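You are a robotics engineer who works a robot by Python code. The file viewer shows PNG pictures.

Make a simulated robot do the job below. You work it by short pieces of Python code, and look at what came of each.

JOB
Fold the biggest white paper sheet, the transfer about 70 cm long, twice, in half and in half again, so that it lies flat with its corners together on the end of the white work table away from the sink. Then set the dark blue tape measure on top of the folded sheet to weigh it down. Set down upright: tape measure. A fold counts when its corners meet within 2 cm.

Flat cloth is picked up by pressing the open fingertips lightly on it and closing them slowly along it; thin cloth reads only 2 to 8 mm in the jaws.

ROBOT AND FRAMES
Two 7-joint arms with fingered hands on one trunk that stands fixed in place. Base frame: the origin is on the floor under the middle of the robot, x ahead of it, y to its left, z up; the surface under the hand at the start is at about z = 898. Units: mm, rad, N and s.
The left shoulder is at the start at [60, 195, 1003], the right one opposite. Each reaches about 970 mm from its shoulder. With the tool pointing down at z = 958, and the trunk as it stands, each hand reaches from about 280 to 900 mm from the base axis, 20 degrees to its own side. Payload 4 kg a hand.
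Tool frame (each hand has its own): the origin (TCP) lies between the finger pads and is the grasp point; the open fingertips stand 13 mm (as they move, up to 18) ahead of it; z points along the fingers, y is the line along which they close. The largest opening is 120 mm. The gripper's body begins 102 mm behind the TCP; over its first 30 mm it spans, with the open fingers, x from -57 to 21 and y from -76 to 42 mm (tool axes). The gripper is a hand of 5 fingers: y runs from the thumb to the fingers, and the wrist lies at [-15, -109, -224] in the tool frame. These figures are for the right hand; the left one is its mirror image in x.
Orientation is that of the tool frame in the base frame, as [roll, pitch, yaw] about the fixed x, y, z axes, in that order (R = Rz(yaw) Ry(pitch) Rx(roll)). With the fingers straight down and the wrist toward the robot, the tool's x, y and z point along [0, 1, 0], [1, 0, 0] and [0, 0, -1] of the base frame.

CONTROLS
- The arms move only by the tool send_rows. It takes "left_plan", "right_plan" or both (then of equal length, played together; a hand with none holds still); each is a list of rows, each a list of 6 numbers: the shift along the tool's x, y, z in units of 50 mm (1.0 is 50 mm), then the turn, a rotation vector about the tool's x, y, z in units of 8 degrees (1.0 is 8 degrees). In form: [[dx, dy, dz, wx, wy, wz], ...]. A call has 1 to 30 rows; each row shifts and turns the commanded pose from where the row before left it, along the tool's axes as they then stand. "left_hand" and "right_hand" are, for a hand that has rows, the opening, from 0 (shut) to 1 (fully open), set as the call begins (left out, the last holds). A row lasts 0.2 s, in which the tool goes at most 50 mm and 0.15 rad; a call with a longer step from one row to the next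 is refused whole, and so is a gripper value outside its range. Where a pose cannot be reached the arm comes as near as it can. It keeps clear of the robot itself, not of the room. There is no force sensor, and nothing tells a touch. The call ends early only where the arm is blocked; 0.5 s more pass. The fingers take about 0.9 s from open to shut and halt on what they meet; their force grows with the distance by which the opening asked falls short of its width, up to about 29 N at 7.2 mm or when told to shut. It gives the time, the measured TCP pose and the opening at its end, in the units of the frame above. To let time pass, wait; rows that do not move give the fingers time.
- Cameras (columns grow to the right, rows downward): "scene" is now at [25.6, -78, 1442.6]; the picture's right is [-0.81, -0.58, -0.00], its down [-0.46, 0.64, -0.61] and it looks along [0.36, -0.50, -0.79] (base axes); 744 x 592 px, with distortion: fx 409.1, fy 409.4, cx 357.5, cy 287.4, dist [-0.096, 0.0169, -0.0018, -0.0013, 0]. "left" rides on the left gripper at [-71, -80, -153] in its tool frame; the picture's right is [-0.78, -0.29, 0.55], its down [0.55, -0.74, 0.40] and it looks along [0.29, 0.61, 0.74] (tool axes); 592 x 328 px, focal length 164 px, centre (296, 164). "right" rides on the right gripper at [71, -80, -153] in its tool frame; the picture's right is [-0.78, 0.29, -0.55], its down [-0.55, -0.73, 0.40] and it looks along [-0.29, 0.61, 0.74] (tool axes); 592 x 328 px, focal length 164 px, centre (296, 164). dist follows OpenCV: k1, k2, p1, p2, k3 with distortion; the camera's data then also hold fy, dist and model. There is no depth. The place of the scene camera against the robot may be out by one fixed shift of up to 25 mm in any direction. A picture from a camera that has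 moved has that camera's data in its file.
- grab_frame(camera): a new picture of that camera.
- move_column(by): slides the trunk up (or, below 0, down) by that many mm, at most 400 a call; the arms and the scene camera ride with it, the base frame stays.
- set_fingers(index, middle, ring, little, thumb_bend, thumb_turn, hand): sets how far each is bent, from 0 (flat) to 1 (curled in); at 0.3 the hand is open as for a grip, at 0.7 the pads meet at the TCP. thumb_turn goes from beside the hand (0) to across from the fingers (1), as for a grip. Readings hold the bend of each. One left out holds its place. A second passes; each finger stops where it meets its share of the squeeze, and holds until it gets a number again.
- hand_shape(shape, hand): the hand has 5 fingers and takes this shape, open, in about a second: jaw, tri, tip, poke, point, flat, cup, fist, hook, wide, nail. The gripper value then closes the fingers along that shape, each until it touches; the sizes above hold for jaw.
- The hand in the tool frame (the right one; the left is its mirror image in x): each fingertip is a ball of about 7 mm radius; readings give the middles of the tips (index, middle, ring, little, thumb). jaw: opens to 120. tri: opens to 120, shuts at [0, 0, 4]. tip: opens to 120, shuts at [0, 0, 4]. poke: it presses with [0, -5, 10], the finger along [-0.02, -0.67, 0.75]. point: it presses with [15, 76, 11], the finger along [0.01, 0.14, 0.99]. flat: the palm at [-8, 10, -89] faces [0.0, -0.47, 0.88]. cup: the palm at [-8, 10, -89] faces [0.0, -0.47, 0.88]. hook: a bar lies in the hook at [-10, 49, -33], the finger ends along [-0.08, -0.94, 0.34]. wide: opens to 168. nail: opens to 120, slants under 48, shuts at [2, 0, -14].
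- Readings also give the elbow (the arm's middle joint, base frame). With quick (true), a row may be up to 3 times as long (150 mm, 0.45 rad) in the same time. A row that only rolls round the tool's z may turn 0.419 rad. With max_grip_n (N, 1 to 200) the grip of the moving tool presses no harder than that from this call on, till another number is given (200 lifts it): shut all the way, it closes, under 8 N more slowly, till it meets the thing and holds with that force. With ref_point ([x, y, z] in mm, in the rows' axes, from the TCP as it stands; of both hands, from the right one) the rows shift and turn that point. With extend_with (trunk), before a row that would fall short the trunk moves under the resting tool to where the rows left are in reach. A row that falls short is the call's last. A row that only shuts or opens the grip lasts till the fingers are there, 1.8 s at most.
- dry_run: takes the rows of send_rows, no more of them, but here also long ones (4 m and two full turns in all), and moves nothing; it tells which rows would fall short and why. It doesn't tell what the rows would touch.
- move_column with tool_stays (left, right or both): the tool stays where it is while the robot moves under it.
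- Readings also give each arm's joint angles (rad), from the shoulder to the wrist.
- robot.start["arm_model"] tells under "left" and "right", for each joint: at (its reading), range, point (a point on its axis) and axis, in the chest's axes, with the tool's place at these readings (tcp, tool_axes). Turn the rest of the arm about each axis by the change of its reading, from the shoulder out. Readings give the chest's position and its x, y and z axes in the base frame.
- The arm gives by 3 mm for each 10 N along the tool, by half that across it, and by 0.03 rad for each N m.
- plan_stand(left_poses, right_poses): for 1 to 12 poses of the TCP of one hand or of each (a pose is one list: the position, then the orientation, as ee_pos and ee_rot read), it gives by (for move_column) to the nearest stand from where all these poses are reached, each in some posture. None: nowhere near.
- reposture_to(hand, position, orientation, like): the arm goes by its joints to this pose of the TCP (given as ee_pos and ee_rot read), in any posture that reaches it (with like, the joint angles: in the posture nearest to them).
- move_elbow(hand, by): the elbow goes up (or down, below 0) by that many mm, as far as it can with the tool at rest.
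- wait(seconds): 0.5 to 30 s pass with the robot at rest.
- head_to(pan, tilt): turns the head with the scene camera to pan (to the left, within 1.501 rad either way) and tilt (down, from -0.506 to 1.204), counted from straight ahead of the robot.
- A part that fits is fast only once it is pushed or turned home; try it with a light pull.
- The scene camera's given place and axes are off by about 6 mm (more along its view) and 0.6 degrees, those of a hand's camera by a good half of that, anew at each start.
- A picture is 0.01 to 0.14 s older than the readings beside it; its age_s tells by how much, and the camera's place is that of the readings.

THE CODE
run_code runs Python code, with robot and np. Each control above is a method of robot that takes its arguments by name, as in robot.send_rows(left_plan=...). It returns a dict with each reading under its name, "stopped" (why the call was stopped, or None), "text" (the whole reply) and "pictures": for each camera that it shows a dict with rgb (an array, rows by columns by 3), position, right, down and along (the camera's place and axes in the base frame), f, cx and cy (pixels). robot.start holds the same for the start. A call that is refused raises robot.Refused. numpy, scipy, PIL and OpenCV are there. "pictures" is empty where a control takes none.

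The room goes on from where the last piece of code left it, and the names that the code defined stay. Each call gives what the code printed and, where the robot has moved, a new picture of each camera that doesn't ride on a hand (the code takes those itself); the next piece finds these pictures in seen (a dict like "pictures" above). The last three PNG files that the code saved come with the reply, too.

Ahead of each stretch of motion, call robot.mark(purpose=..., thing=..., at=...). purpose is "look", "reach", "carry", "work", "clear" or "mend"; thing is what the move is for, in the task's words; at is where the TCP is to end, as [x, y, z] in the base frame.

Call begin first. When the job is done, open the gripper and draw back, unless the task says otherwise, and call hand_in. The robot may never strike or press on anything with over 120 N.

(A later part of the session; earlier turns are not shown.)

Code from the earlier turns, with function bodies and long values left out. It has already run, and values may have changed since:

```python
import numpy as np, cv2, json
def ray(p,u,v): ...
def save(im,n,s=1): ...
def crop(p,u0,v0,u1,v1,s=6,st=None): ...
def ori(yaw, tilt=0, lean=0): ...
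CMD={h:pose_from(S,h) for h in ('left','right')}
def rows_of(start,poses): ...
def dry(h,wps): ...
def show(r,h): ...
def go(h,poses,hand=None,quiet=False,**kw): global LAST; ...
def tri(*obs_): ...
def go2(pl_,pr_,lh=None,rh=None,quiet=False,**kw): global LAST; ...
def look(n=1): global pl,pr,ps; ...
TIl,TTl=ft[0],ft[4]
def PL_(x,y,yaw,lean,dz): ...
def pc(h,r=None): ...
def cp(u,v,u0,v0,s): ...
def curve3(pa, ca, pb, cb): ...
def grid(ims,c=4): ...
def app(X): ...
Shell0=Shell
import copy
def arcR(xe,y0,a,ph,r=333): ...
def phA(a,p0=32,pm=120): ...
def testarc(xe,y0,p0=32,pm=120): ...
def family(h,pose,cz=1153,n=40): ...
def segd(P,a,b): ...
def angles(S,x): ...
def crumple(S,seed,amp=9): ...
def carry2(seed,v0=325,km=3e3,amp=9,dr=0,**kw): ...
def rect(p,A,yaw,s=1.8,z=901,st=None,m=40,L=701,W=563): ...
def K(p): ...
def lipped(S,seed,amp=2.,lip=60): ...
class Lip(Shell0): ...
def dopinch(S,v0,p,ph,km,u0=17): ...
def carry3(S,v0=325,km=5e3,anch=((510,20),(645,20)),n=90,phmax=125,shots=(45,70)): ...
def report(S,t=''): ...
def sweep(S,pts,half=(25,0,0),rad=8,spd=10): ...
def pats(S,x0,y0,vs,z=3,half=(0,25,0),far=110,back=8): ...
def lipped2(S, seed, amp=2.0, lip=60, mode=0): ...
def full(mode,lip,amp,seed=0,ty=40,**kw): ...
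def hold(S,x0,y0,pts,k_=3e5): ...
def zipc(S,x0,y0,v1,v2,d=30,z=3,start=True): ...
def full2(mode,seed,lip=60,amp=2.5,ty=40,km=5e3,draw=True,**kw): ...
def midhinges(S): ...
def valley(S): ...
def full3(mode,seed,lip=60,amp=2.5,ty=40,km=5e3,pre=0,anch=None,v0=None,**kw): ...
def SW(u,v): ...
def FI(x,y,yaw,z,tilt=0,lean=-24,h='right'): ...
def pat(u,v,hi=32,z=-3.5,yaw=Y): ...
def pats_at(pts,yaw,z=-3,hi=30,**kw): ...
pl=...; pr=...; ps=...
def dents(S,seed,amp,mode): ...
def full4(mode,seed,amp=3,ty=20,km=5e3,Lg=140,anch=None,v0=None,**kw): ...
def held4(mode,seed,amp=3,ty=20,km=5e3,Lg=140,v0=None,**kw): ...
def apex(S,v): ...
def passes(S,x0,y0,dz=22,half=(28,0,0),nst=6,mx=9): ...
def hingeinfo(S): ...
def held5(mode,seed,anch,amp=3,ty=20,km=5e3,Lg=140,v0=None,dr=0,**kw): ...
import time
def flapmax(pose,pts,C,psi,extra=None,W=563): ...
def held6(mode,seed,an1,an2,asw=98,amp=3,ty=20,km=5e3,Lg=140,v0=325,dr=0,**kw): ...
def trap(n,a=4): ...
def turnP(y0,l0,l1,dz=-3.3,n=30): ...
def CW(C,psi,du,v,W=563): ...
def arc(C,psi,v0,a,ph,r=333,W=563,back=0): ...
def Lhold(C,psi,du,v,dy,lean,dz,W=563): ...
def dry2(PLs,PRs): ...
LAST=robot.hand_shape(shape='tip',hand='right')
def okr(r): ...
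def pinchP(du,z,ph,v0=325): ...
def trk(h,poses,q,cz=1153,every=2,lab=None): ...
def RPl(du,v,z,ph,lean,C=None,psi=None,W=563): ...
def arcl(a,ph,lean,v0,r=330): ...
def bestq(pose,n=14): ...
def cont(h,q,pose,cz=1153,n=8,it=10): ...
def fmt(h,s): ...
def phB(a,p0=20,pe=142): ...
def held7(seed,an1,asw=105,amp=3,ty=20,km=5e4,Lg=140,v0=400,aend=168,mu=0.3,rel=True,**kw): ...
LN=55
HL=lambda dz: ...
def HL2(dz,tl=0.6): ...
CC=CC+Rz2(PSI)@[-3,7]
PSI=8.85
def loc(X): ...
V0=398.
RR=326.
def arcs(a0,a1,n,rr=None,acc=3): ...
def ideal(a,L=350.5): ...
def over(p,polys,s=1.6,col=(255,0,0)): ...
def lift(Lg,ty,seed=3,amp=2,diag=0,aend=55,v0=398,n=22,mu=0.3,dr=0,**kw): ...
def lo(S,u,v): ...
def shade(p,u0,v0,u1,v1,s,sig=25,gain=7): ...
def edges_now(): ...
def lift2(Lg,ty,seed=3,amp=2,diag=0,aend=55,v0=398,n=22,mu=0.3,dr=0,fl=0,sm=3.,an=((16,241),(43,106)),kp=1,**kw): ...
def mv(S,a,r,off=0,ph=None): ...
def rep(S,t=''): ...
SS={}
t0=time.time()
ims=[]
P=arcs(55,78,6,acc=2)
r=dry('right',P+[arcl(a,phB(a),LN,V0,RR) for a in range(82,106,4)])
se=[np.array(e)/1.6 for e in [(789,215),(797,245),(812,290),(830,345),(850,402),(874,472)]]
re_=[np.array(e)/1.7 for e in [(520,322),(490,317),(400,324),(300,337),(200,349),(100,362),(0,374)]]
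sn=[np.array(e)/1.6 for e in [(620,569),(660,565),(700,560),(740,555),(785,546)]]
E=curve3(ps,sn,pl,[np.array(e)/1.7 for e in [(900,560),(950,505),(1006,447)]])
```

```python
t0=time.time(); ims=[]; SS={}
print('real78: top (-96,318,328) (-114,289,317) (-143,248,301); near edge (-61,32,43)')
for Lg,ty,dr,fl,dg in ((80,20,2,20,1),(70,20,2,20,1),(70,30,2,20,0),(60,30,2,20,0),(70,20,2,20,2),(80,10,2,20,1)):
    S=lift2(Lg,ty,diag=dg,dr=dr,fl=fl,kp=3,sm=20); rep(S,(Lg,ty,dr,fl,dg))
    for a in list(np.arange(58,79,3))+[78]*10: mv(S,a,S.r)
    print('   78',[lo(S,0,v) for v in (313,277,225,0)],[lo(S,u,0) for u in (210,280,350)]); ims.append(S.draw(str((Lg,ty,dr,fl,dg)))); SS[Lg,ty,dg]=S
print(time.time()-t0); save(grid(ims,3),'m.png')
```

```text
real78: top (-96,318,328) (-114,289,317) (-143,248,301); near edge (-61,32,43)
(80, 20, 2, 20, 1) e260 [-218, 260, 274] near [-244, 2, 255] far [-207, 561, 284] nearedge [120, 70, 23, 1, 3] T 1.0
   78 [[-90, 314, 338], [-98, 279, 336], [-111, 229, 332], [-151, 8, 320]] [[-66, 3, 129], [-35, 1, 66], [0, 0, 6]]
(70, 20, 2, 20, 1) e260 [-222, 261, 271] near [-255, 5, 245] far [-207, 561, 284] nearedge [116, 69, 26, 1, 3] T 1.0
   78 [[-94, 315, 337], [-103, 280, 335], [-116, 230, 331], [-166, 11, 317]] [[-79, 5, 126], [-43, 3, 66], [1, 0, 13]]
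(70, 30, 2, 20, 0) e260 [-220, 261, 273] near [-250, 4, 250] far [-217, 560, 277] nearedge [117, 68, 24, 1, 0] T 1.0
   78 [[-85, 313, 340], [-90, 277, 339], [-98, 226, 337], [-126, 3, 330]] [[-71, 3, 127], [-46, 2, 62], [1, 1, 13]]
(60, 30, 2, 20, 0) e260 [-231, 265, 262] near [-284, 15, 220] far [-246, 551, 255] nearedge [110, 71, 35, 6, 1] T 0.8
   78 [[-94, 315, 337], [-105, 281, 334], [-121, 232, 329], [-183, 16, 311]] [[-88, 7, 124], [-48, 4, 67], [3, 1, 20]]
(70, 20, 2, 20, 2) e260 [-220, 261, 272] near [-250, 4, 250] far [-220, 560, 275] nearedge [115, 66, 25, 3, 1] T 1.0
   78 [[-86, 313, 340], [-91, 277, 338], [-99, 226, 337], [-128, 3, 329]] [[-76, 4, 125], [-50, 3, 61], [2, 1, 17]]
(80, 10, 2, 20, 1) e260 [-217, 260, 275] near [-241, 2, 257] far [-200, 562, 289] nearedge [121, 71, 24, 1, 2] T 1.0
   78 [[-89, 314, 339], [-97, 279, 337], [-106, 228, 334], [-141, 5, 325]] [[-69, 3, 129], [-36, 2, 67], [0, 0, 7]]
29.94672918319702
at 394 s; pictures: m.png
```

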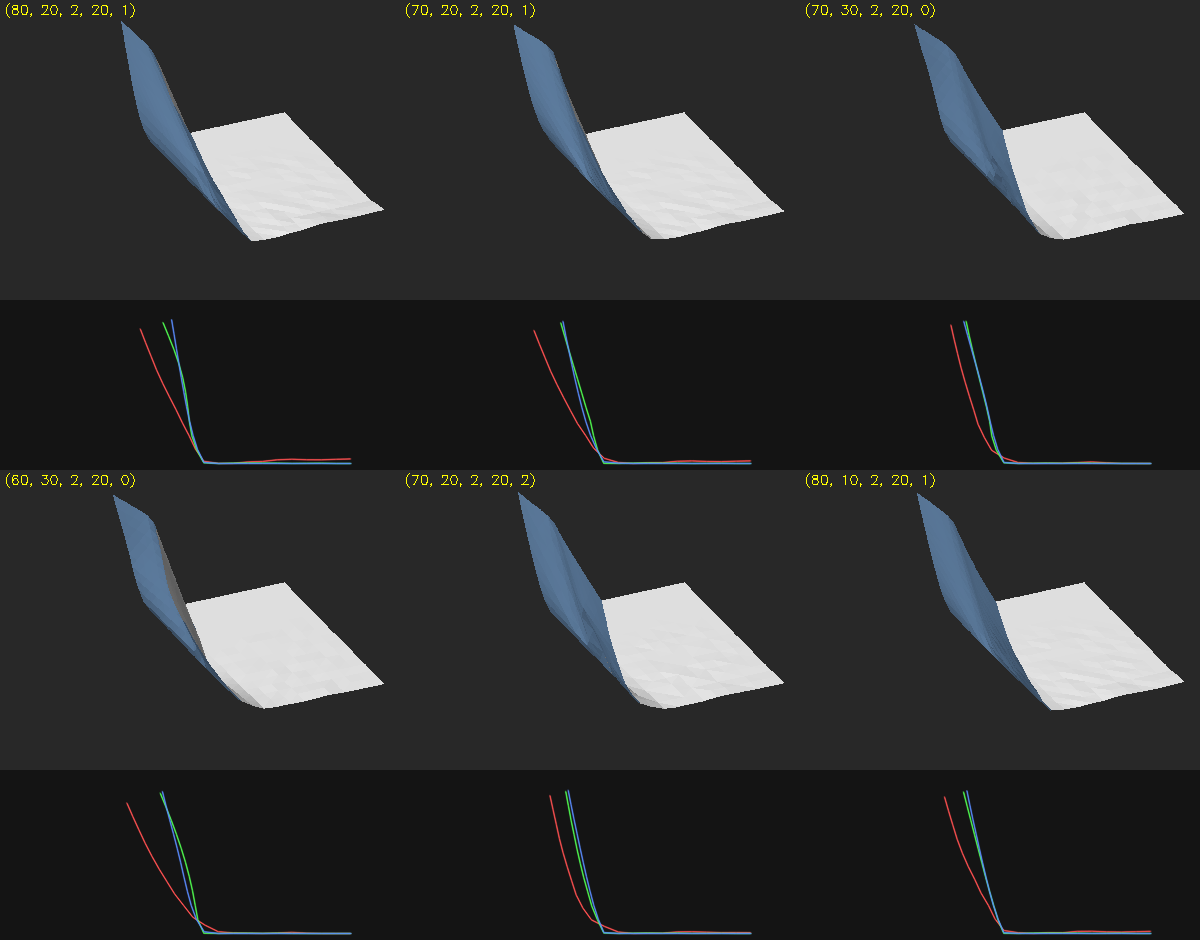

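```python
def W3(du,v,z): return np.r_[CW(CC,PSI,du,v),899+z]
def fork(du,v,z,yaw,lean,tilt=0):
    o_=ori(PSI+yaw,tilt,lean); return (W3(du,v,z)-o_@TTl,o_)
ql=np.array(LAST['left_joint angles'])
up=HL(35); out=PL_(*CW(CC,PSI,60,-10),PSI-55,45,70)
for du,v,z in ((-130,85,45),(-170,105,65),(-210,120,85)):
    for yaw,lean in ((-20,55),(-35,55),(-50,50),(-35,70)):
        F0=fork(du+30,v-90,z,yaw,lean); F1=fork(du,v,z,yaw,lean)
        r=robot.dry_run(left_plan=rows_of(CMD['left'],[up,out,F0,F1])); s=cont('left',cont('left',ql,out)[0],F1)
        print((du,v,z,yaw,lean),r['text'].split('\n')[0][:150],'|',fmt('left',s))
```

```text
(-130, 85, 45, -20, 55) left hand would fall short: row 3, 4 (row 3: the arm would meet the other arm; short by 24.0 mm and 0.14 rad; the last pose is in reach with the trunk | e0 m0.47 [-0.5  1.6  1.1  1.9  0.5 -1.3 -0.3][ 343.  -12. 1201.][ 115. -249. 1060.]
(-130, 85, 45, -35, 55) every row is in reach | e0 m0.51 [-0.5  1.6  1.   1.8  0.5 -0.9 -0.4][ 357.   10. 1207.][ 166. -254. 1060.]
(-130, 85, 45, -50, 50) every row is in reach | e0 m0.66 [-0.6  1.4  0.9  1.7  0.7 -0.5 -0.6][ 332.   -4. 1263.][ 206. -281. 1076.]
(-130, 85, 45, -35, 70) left hand would fall short: row 3, 4 (row 3: the arm would meet the robot's body; short by 12.0 mm and 0.052 rad; the last pose is in reach with the t | e0 m0.31 [-0.3  1.7  1.1  1.9  0.1 -0.9 -0.3][ 378.   42. 1123.][ 176. -233. 1006.]
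(-170, 105, 65, -20, 55) left hand would fall short: row 3, 4 (row 3: the arm would meet the other arm; short by 49.0 mm and 0.209 rad; the last pose is in reach with the trun | e0 m0.48 [-0.7  1.6  1.1  1.8  0.6 -1.3 -0.3][ 313.  -44. 1220.][  78. -275. 1080.]
(-170, 105, 65, -35, 55) left hand would fall short: row 3, 4 (row 3: the arm would meet the other arm; short by 27.0 mm and 0.07 rad; another posture of the arm reaches the l | e0 m0.53 [-0.6  1.5  1.   1.8  0.6 -0.9 -0.4][ 330.  -23. 1227.][ 129. -280. 1080.]
(-170, 105, 65, -50, 50) every row is in reach | e0 m0.68 [-0.7  1.4  0.8  1.6  0.8 -0.5 -0.6][ 302.  -31. 1279.][ 170. -307. 1096.]
(-170, 105, 65, -35, 70) left hand would fall short: row 3, 4 (row 3: the arm would meet the other arm; short by 21.0 mm and 0.07 rad; another posture of the arm reaches the l | e0 m0.32 [-0.4  1.7  1.1  1.9  0.2 -1.  -0.2][ 357.    3. 1144.][ 140. -259. 1026.]
(-210, 120, 85, -20, 55) left hand would fall short: row 3, 4 (row 3: the arm would meet the other arm; short by 81.0 mm and 0.279 rad; the last pose is in reach with the trun | e0 m0.50 [-0.8  1.6  1.1  1.7  0.7 -1.3 -0.3][ 281.  -69. 1236.][  41. -296. 1100.]
(-210, 120, 85, -35, 55) left hand would fall short: row 3, 4 (row 3: the arm would meet the other arm; short by 61.0 mm and 0.105 rad; the last pose is in reach with the trun | e0 m0.55 [-0.7  1.5  1.   1.7  0.7 -1.  -0.4][ 300.  -49. 1244.][  92. -301. 1100.]
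(-210, 120, 85, -50, 50) left hand would fall short: row 3 (row 3: the arm would meet the other arm; short by 15.0 mm and 0.0 rad; another posture of the arm reaches the last  | e0 m0.69 [-0.8  1.4  0.8  1.5  0.9 -0.5 -0.6][ 272.  -52. 1293.][ 133. -328. 1116.]
(-210, 120, 85, -35, 70) left hand would fall short: row 3, 4 (row 3: the arm would meet the other arm; short by 54.0 mm and 0.14 rad; the last pose is in reach with the trunk | e0 m0.34 [-0.6  1.7  1.1  1.8  0.2 -1.  -0.2][ 334.  -30. 1162.][ 102. -280. 1046.]
at 396 s; pictures: scene
```

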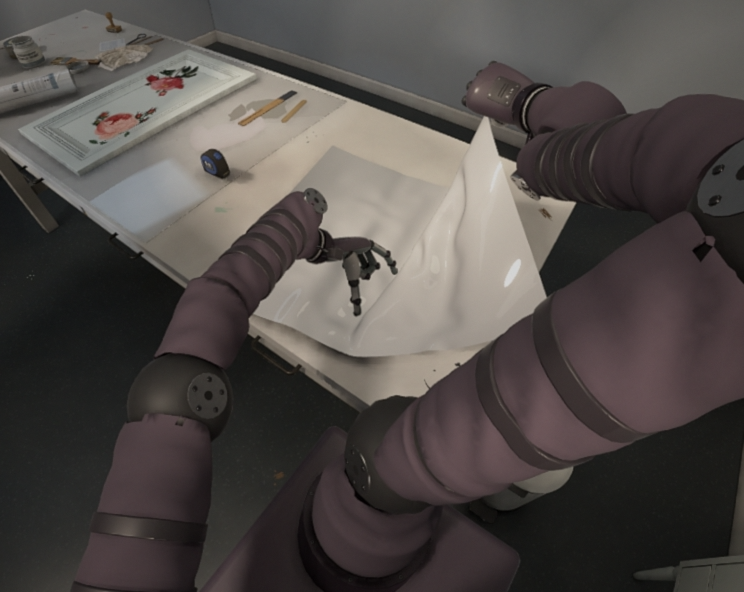

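```python
def lift3(Lg,ty,prof,seed=3,amp=3,diag=1,v0=398,mu=0.3,dr=2,sm=5.,kp=3):
    S=Shell0(A=(50,-310),Lg=Lg,ty=ty,mu=mu,diag=diag,sm=sm); L=S.L; x0,y0=S.x[0,:2]; S.kc*=5
    for i,(u,v) in enumerate(((16,241),(43,106))): S.pin('a%d'%i,L/2+u,v,k=3e5)
    dents(S,seed,amp,3); u,v=S.uv.T
    S.t0=S.t0+angles(S,np.c_[u,-v,np.interp(v,[0,35.2,70.4,105.6],prof)*np.clip((u-60)/120,0,1)])
    for k in range(10): S.step()
    R=326; p0=S.at(24.5,v0)-[x0+24.5,y0-v0,0]; S.o=np.array([x0+L/2,y0,0]); S.v0=v0; S.kp=kp; S.z0=[lo(S,u,0)[2] for u in (210,280,350,420,490)]
    for k in range(1,39): mv(S,78*min(k,30)/30,R+dr*min(1,k/8),p0*max(0,1-k/12))
    return S
def rep2(S,t=''): print(t,[lo(S,0,v) for v in (225,0,563)],[lo(S,u,0) for u in (280,350,420)])
def hop(S,sl=5,an=((14,150),(18,18))):
    r0=S.r
    for k in range(3): mv(S,S.a,r0-sl*(k+1)/3)
    del S.pins['a0'],S.pins['a1']
    for k in range(8): mv(S,S.a,S.r)
    rep2(S,'   free'); P0=[S.at(S.L/2+u,v) for u,v in an]
    for k in range(14):
        for i,(u,v) in enumerate(an): f=min(1,(k+1)/6); S.pin('a%d'%i,S.L/2+u,v,P0[i]*(1-f)+f*np.array([P0[i][0],P0[0][1]+an[0][1]-v,0]),k=3e5)
        mv(S,S.a,S.r)
    rep2(S,'   held')
t0=time.time(); ims=[]; SS={}
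print('real78: (-143,248,301) (-275,85,215) far lead; near edge (-61,32,43),(10,12,28)')
for Lg,ty,prof in ((110,25,(25,25,0,0)),(90,25,(30,5,0,0)),(90,25,(22,26,2,0)),(80,35,(25,25,0,0))):
    S=lift3(Lg,ty,prof); print(Lg,ty,prof,S.z0); rep2(S,'   78'); ims.append(S.draw(str((Lg,ty)))); SS[Lg,prof]=copy.deepcopy(S); hop(S); ims.append(S.draw('hop'))
print(time.time()-t0); save(grid(ims,4),'m.png')
```

```text
real78: (-143,248,301) (-275,85,215) far lead; near edge (-61,32,43),(10,12,28)
110 25 (25, 25, 0, 0) [12, 12, 14, 12, 16]
   78 [[-143, 242, 316], [-222, 35, 287], [-77, 563, 343]] [[-40, 9, 77], [10, 3, 29], [71, 1, 1]]
   free [[-139, 240, 317], [-216, 33, 290], [-78, 563, 338]] [[-37, 7, 78], [13, 1, 29], [73, -1, 1]]
   held [[-91, 225, 335], [-128, 4, 325], [-90, 561, 335]] [[-23, 0, 67], [8, -2, 4], [78, 1, 1]]
90 25 (30, 5, 0, 0) [16, 17, 18, 16, 19]
   78 [[-106, 227, 334], [-151, 7, 320], [-80, 562, 342]] [[-36, 2, 66], [1, 0, 9], [70, 1, 6]]
   free [[-115, 230, 324], [-175, 15, 302], [-74, 562, 343]] [[-49, 10, 53], [-6, 7, 3], [64, 6, 7]]
   held [[-117, 231, 323], [-177, 15, 301], [-75, 562, 343]] [[-49, 10, 53], [-6, 8, 1], [64, 6, 3]]
90 25 (22, 26, 2, 0) [3, 2, 3, 1, 4]
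   78 [[-145, 242, 315], [-223, 35, 286], [-78, 562, 343]] [[-41, 10, 76], [10, 3, 29], [70, 1, 0]]
   free [[-146, 244, 311], [-226, 38, 283], [-77, 563, 339]] [[-42, 10, 76], [9, 4, 29], [70, 1, 1]]
   held [[-103, 227, 330], [-145, 7, 318], [-86, 561, 337]] [[-30, 2, 64], [6, 0, 4], [75, 3, 0]]
80 35 (25, 25, 0, 0) [2, 3, 5, 3, 8]
   78 [[-152, 247, 309], [-234, 43, 277], [-95, 561, 340]] [[-43, 11, 77], [10, 4, 31], [71, 1, 1]]
   free [[-153, 249, 304], [-239, 46, 271], [-91, 562, 337]] [[-44, 12, 75], [9, 4, 30], [71, 1, 2]]
   held [[-104, 227, 329], [-146, 7, 318], [-89, 561, 336]] [[-28, 2, 64], [6, 0, 4], [75, 4, 0]]
24.02887201309204
at 396 s; pictures: m.png
```

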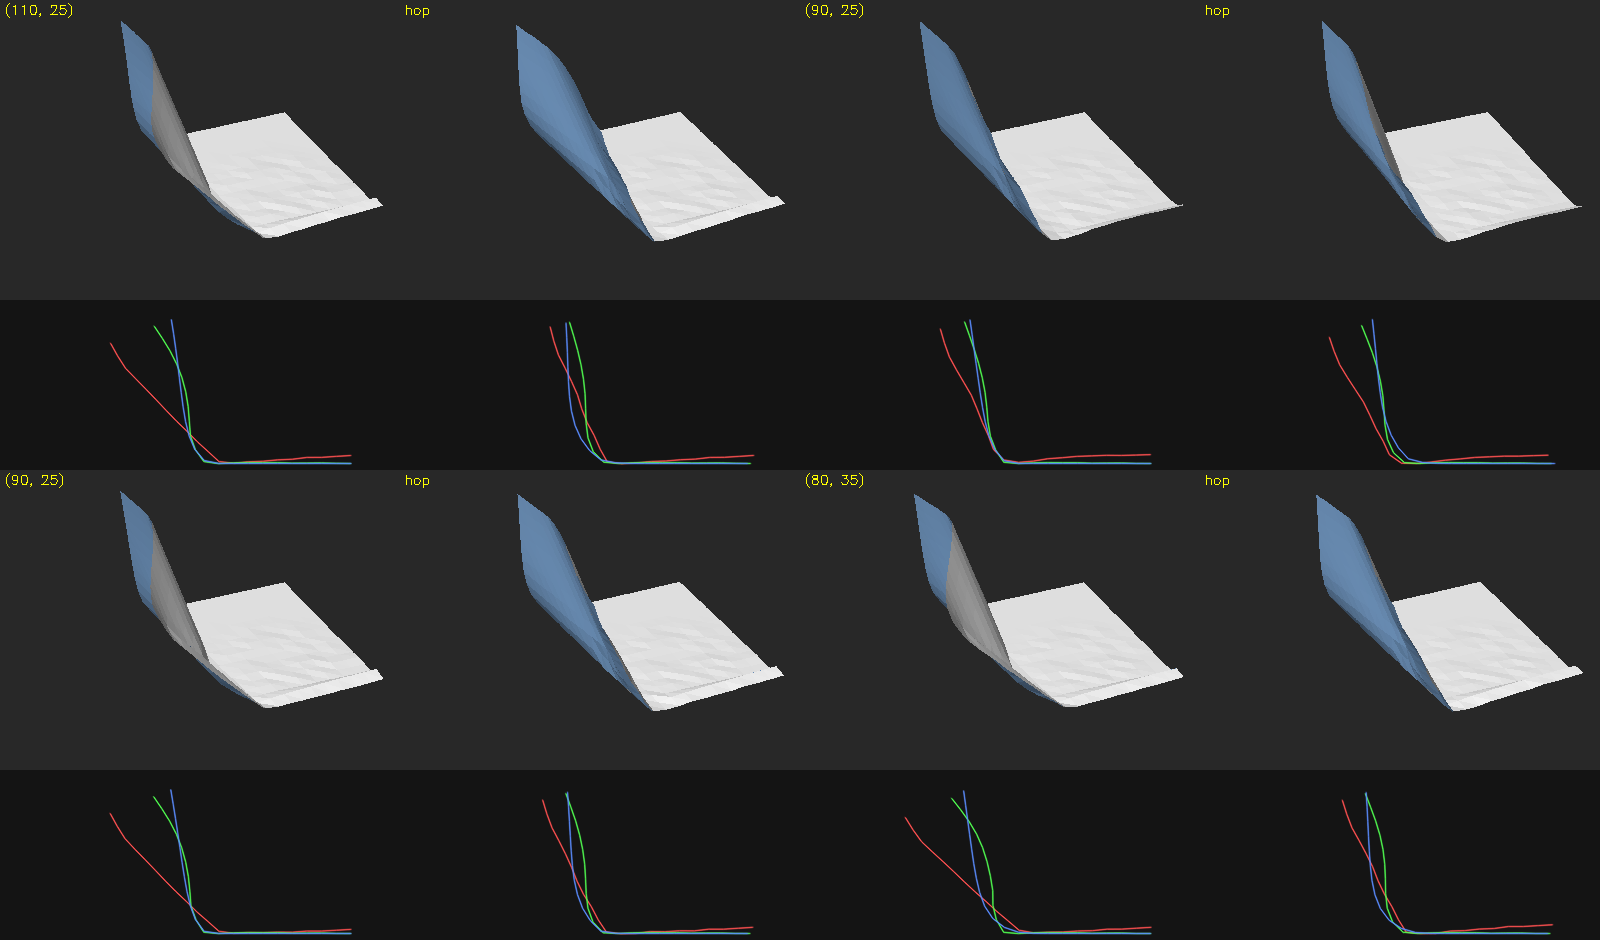

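```python
def Lh(du,v,dy,lean,dz):   # thumb at (du,v)
    yaw=PSI-90-dy; return PL_(*(CW(CC,PSI,du,v)+67*np.array([np.cos(np.radians(yaw)),np.sin(np.radians(yaw))])),yaw,lean,dz)
PLs=[CMD['left'],HL(6),Lh(45,85,9,33,35),Lh(36,50,5,36,52),Lh(26,25,3,38,52)]
PRs=[arcl(78,phB(78),LN,V0,323.5)]
r=dry2(PLs,PRs)
if okr(r):
    robot.mark(purpose='mend',thing='white paper sheet',at=[float(v) for v in PLs[-1][0]])
    go2(PLs,PRs); look(3); l0=loc(pc('right')); print(l0,np.hypot(l0[0],l0[2]))
    save(over(ps,ideal(78)),'s.png')
```

```text
every row is in reach
left t 397.2 pos [270.9, -428.0, 962.9] cmd [ 272.3 -428.   960.1] rot err [-0.59  0.12 -0.14] w 113.9 stopped None
  bend [0.3, 0.93, 0.95, 0.96, 0.2, 0.97] q [-0.744, 1.243, 0.426, 1.265, 0.394, 0.639, -0.597] elbow [302.5, -7.8, 1313.4] chest z 1151.3
  tips [[(275.0), (-495.2), (961.4)], [(310.4), (-415.3), (1002.4)], [(329.0), (-409.5), (999.6)], [(343.5), (-409.4), (997.1)], [(264.1), (-361.6), (959.6)]]
right t 397.2 pos [230.8, -741.1, 1217.3] cmd [ 229.3 -740.3 1218.2] rot err [ 0.45 -0.04  0.19] w 0.0 stopped None
  bend [0.7, 1.0, 1.0, 1.0, 0.7, 1.0] q [0.504, -0.435, -0.757, 2.25, -1.428, -0.494, -0.253] elbow [-57.8, -274.5, 1475.4] chest z 1151.3
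  tips [[(237.1), (-745.2), (1215.2)], [(207.4), (-690.6), (1261.7)], [(202.5), (-694.9), (1279.0)], [(198.0), (-697.7), (1292.5)], [(223.5), (-746.4), (1213.8)]]
[-65.9838 398.9969 315.5108] 322.336678591353
at 398 s; pictures: scene, h.png, s.png
```

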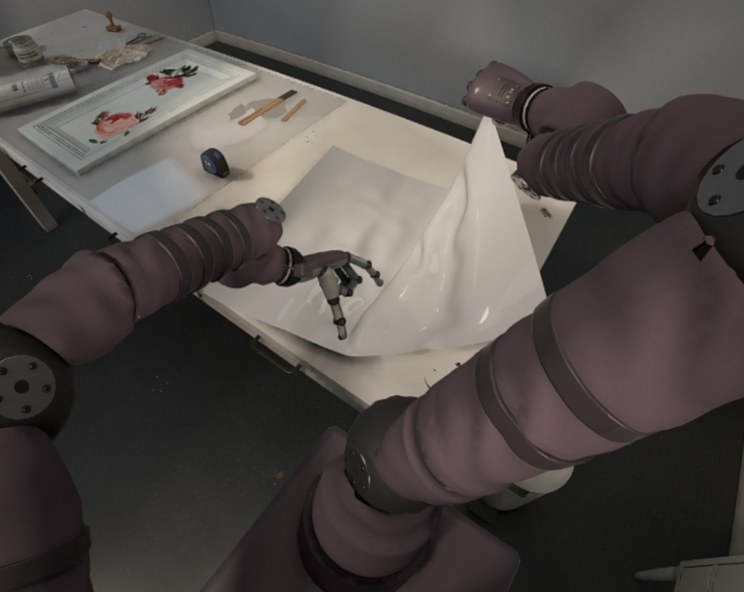

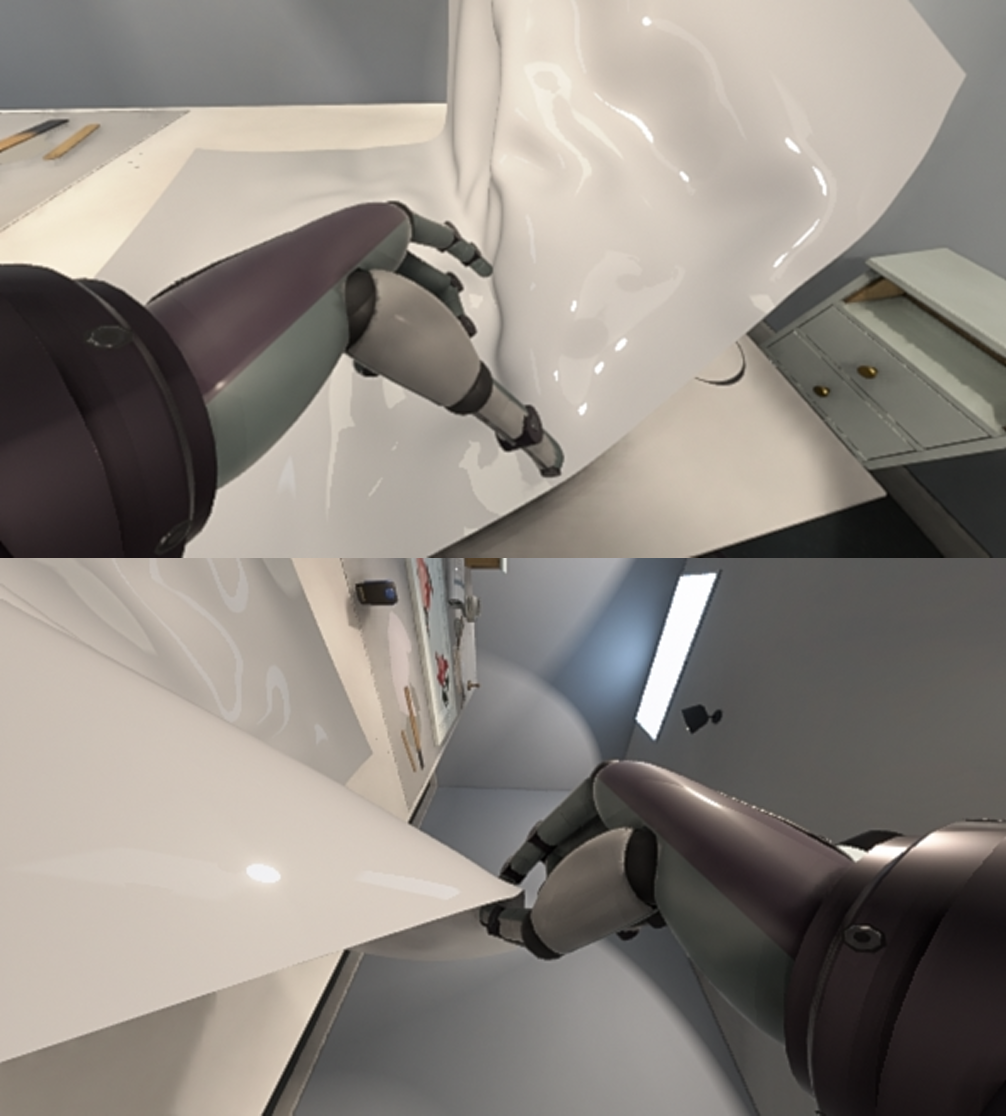

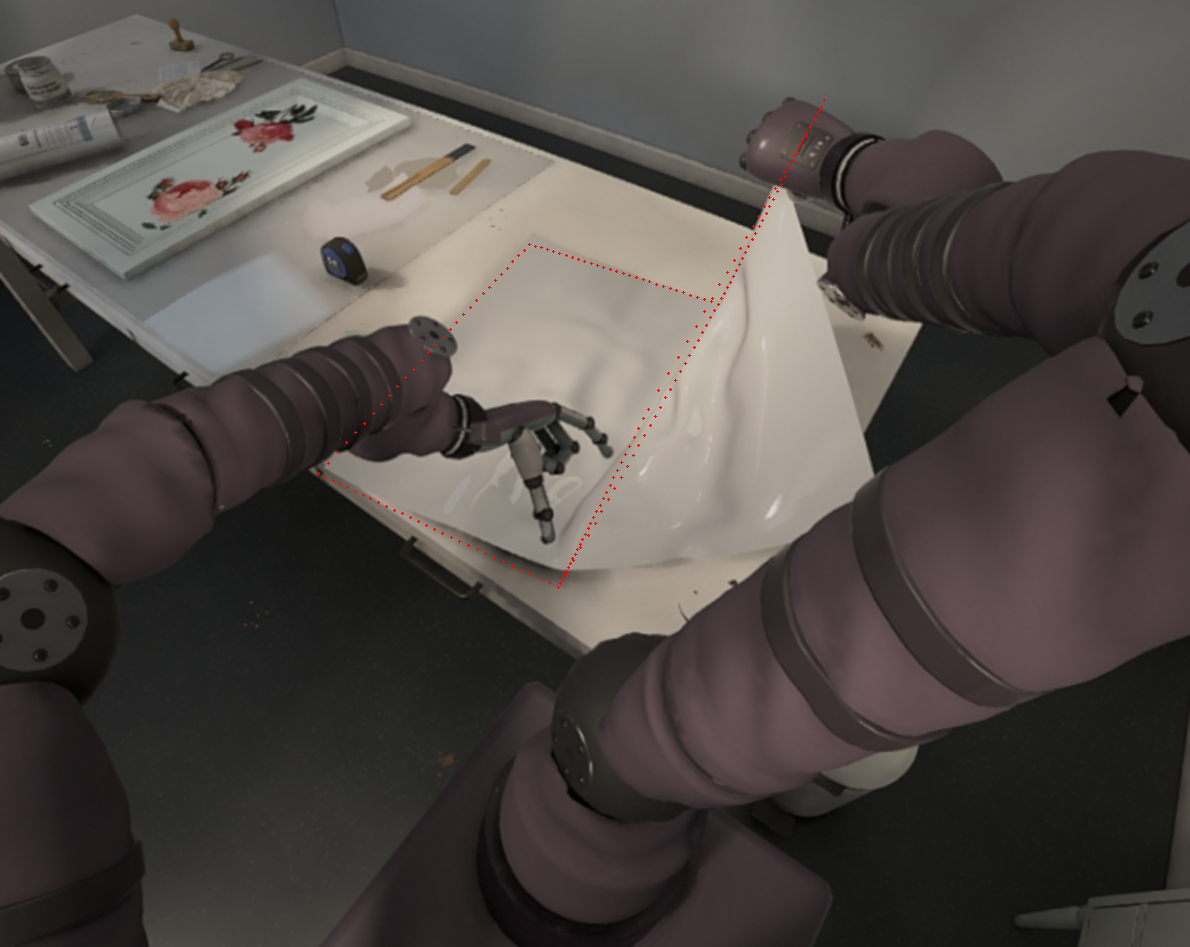

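```python
save(crop(ps,230,290,510,400,4.4,(60,190)),'s.png'); save(crop(pl,230,0,592,328,3.3),'l.png')
```

```text
at 398 s; pictures: s.png, l.png
```

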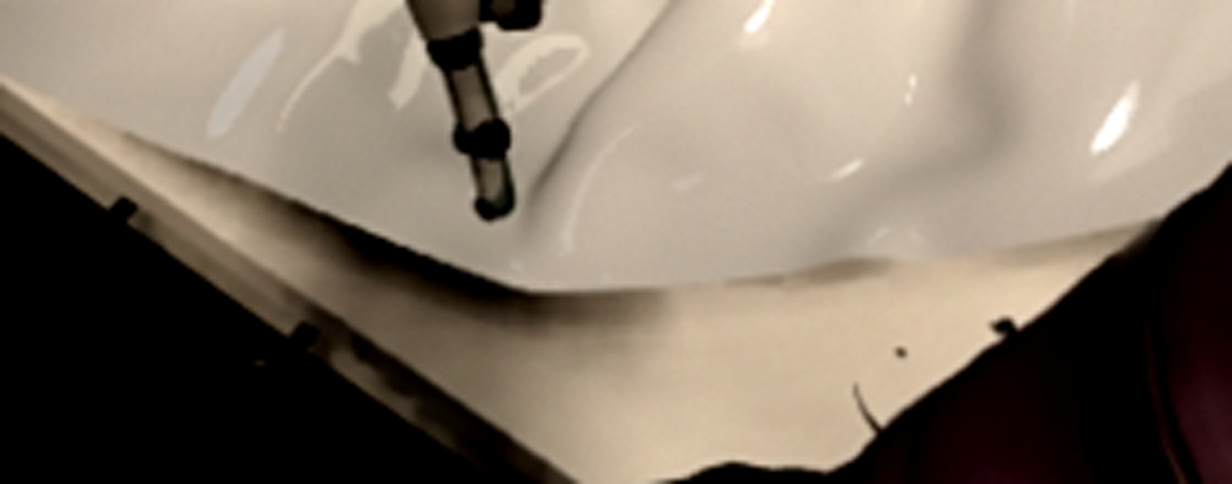

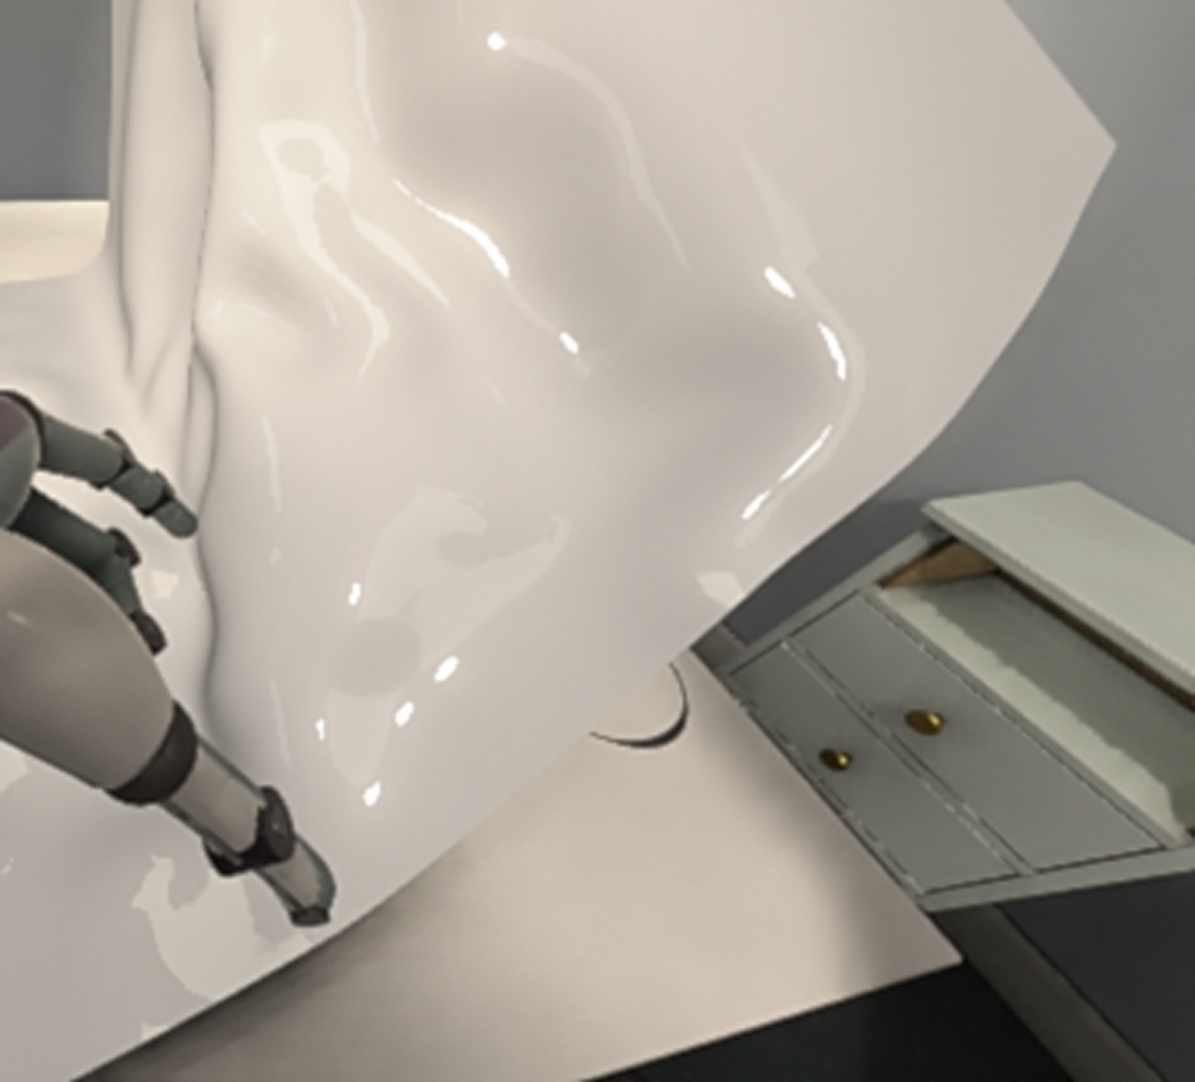

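```python
sn=[cp(*e,230,290,4.4) for e in [(250,181),(350,222),(450,263),(525,289),(600,291),(700,284),(800,272),(880,259),(1000,249),(1080,232),(1160,214)]]
ln=[cp(*e,230,0,3.3) for e in [(0,1120),(70,1082),(200,1007),(330,935),(400,888),(500,805),(590,730),(690,645),(800,552),(920,455),(1020,322),(1117,146)]]
E=curve3(ps,sn,pl,ln); EL=np.array([loc(e) for e in E]); print(np.c_[EL,E[:,3]].round(1))
d=ray(pl,*ln[-1]); o=np.array(pl['position'])
for t in (300,330,360,390,420): X=o+t*d; print(t,loc(X).round(),np.linalg.norm(X-pc('right')).round(),np.linalg.norm(X-E[3,:3]).round())
print('far-right',loc(tri((ps,(331.5,146.5)),(pl,(196/1.7,148/1.7)))[0]))
sf=[np.array(e)/1.6 for e in [(600,263),(650,281),(690,292),(710,298)]]
E2=curve3(ps,sf,pl,[np.array(e)/1.7 for e in [(196,148),(300,152),(370,146),(420,143),(438,137),(446,120),(448,50),(448,0)]]); print(np.c_[[loc(e) for e in E2],E2[:,3]].round(1))
```

```text
[[ 139.6   10.2    6.1   25.3]
 [  86.     7.3   17.7    0.2]
 [  39.6   10.4   15.7    0.3]
 [   5.6   12.9   17.8    0.2]
 [ -25.6   18.4   33.7    0.2]
 [ -64.    26.9   58.2    0.3]
 [ -99.4   35.2   83.9    0.3]
 [-125.6   41.6  105.     0.2]
 [-163.6   49.7  130.1    0.2]
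 [-186.3   58.6  146.     0.4]
 [-208.3   68.8  159.4    0.4]]
300 [-223.   89.  198.] 367.0 300.0
330 [-251.   97.  195.] 374.0 323.0
360 [-280.  105.  192.] 384.0 347.0
390 [-309.  113.  190.] 395.0 372.0
420 [-338.  122.  187.] 409.0 398.0
far-right [341.0387 553.7504  27.    ]
[[213.9 568.4   1.1   0. ]
 [118.6 560.9   2.5   0.3]
 [ 51.8 575.5  -5.4   0.1]
 [ 18.  581.7  -9.5   0.1]]
at 398 s; pictures: none, as the robot has not moved
```

```python
PLs=[Lh(22,29,1.5,38,32),Lh(21,28,1.5,38,17),Lh(20,25,1.5,38,7),Lh(20,23,1.5,38,0),Lh(20,22.5,1.5,38,-3.6),Lh(20,22.5,1.5,38,-3.6)]
r=dry('left',PLs)
if okr(r):
    robot.mark(purpose='mend',thing='white paper sheet',at=[float(v) for v in PLs[-1][0]])
    go('left',PLs); look(3); l0=loc(pc('right')); print(l0,np.hypot(l0[0],l0[2]))
    save(over(ps,ideal(78)),'s.png')
```

```text
every row is in reach
left fingertips at the last pose, as now bent (base frame): [[275.0, -493.0, 903.0], [308.0, -413.0, 944.0], [326.0, -408.0, 942.0], [341.0, -406.0, 940.0], [259.0, -360.0, 903.0]]
left t 401.3 pos [267.1, -426.4, 908.3] cmd [ 267.7 -426.2  904.5] rot err [-0.17 -0.05 -0.27] w 117.9 stopped None
  bend [0.29, 0.93, 0.95, 0.96, 0.27, 0.96] q [-0.71, 1.332, 0.44, 1.278, 0.396, 0.555, -0.658] elbow [316.2, -14.7, 1278.3] chest z 1151.4
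  tips [[(273.0), (-494.1), (906.3)], [(306.4), (-413.1), (947.7)], [(324.9), (-406.8), (945.0)], [(339.4), (-406.3), (942.3)], [(255.6), (-360.8), (905.7)]]
[-66.0119 398.5886 315.3108] 322.1466757890169
at 402 s; pictures: scene, h.png, s.png
```

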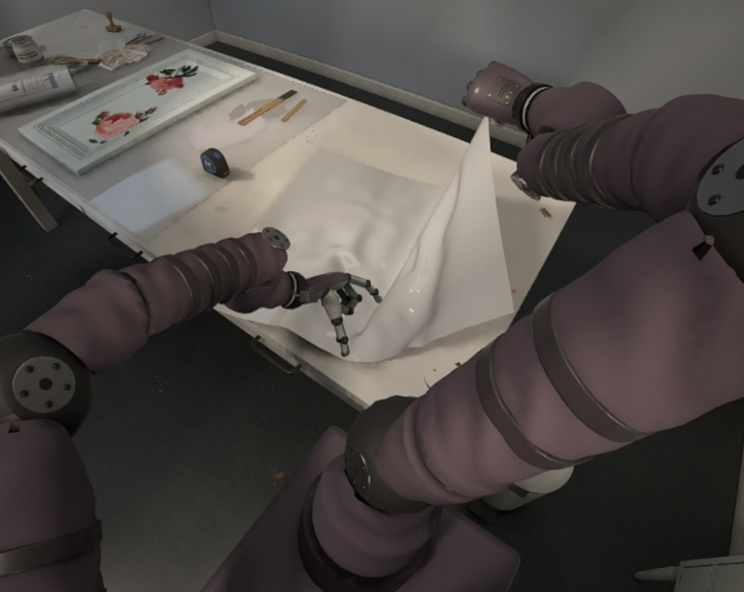

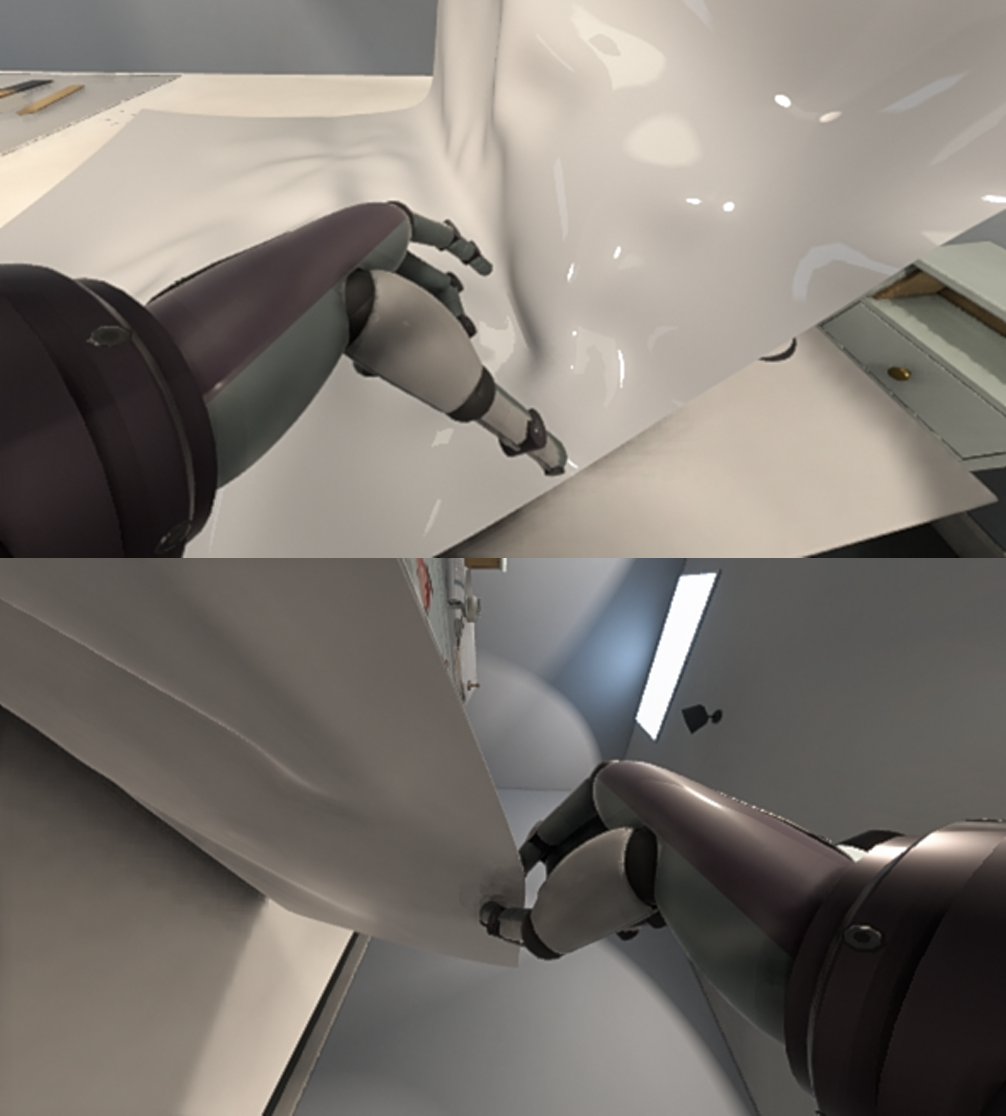

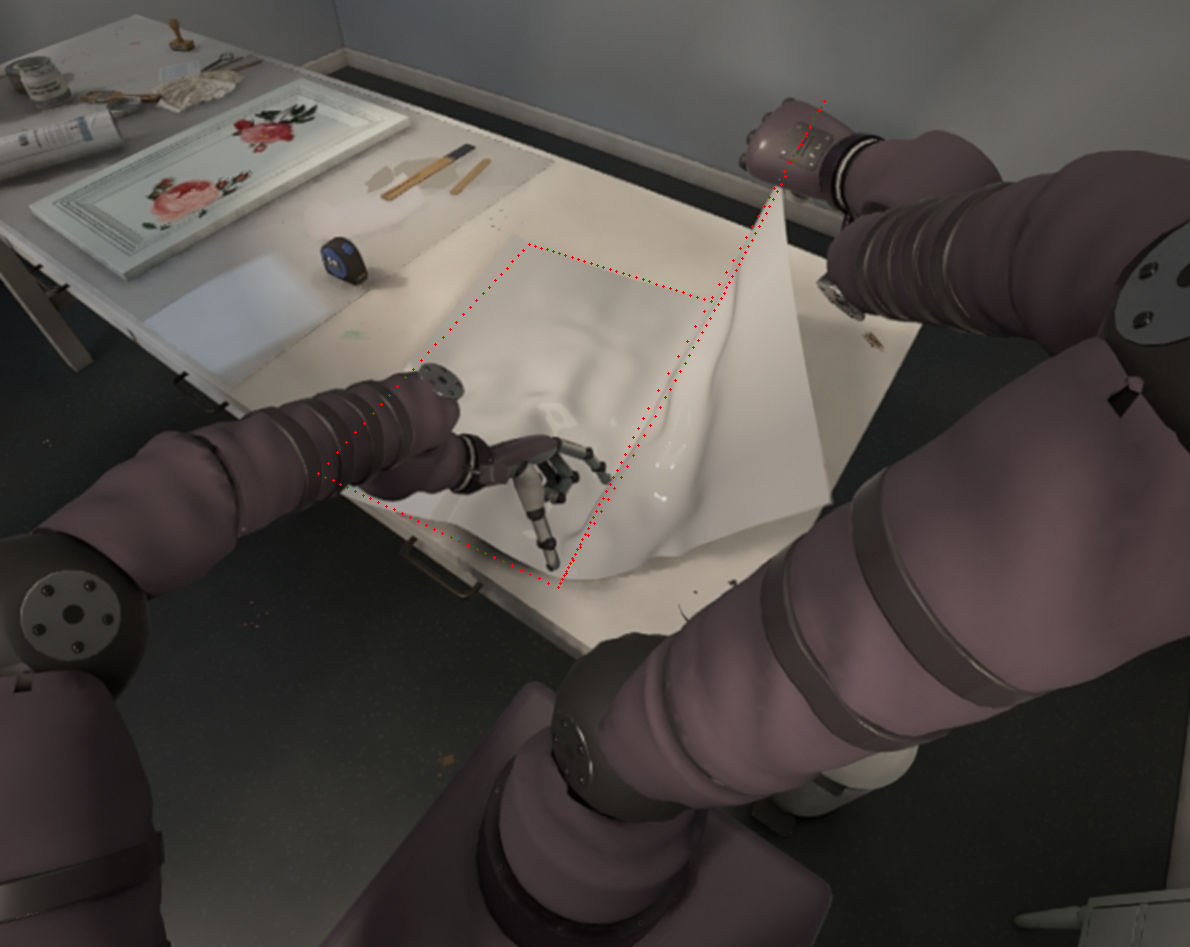

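```python
look(3)
save(crop(ps,150,100,540,390,3.2,(60,190)),'s.png'); save(crop(pl,0,0,592,328,2.05,(100,250)),'l.png'); save(crop(pr,0,0,330,260,3.6),'c.png')
```

```text
at 403 s; pictures: s.png, l.png, c.png
```

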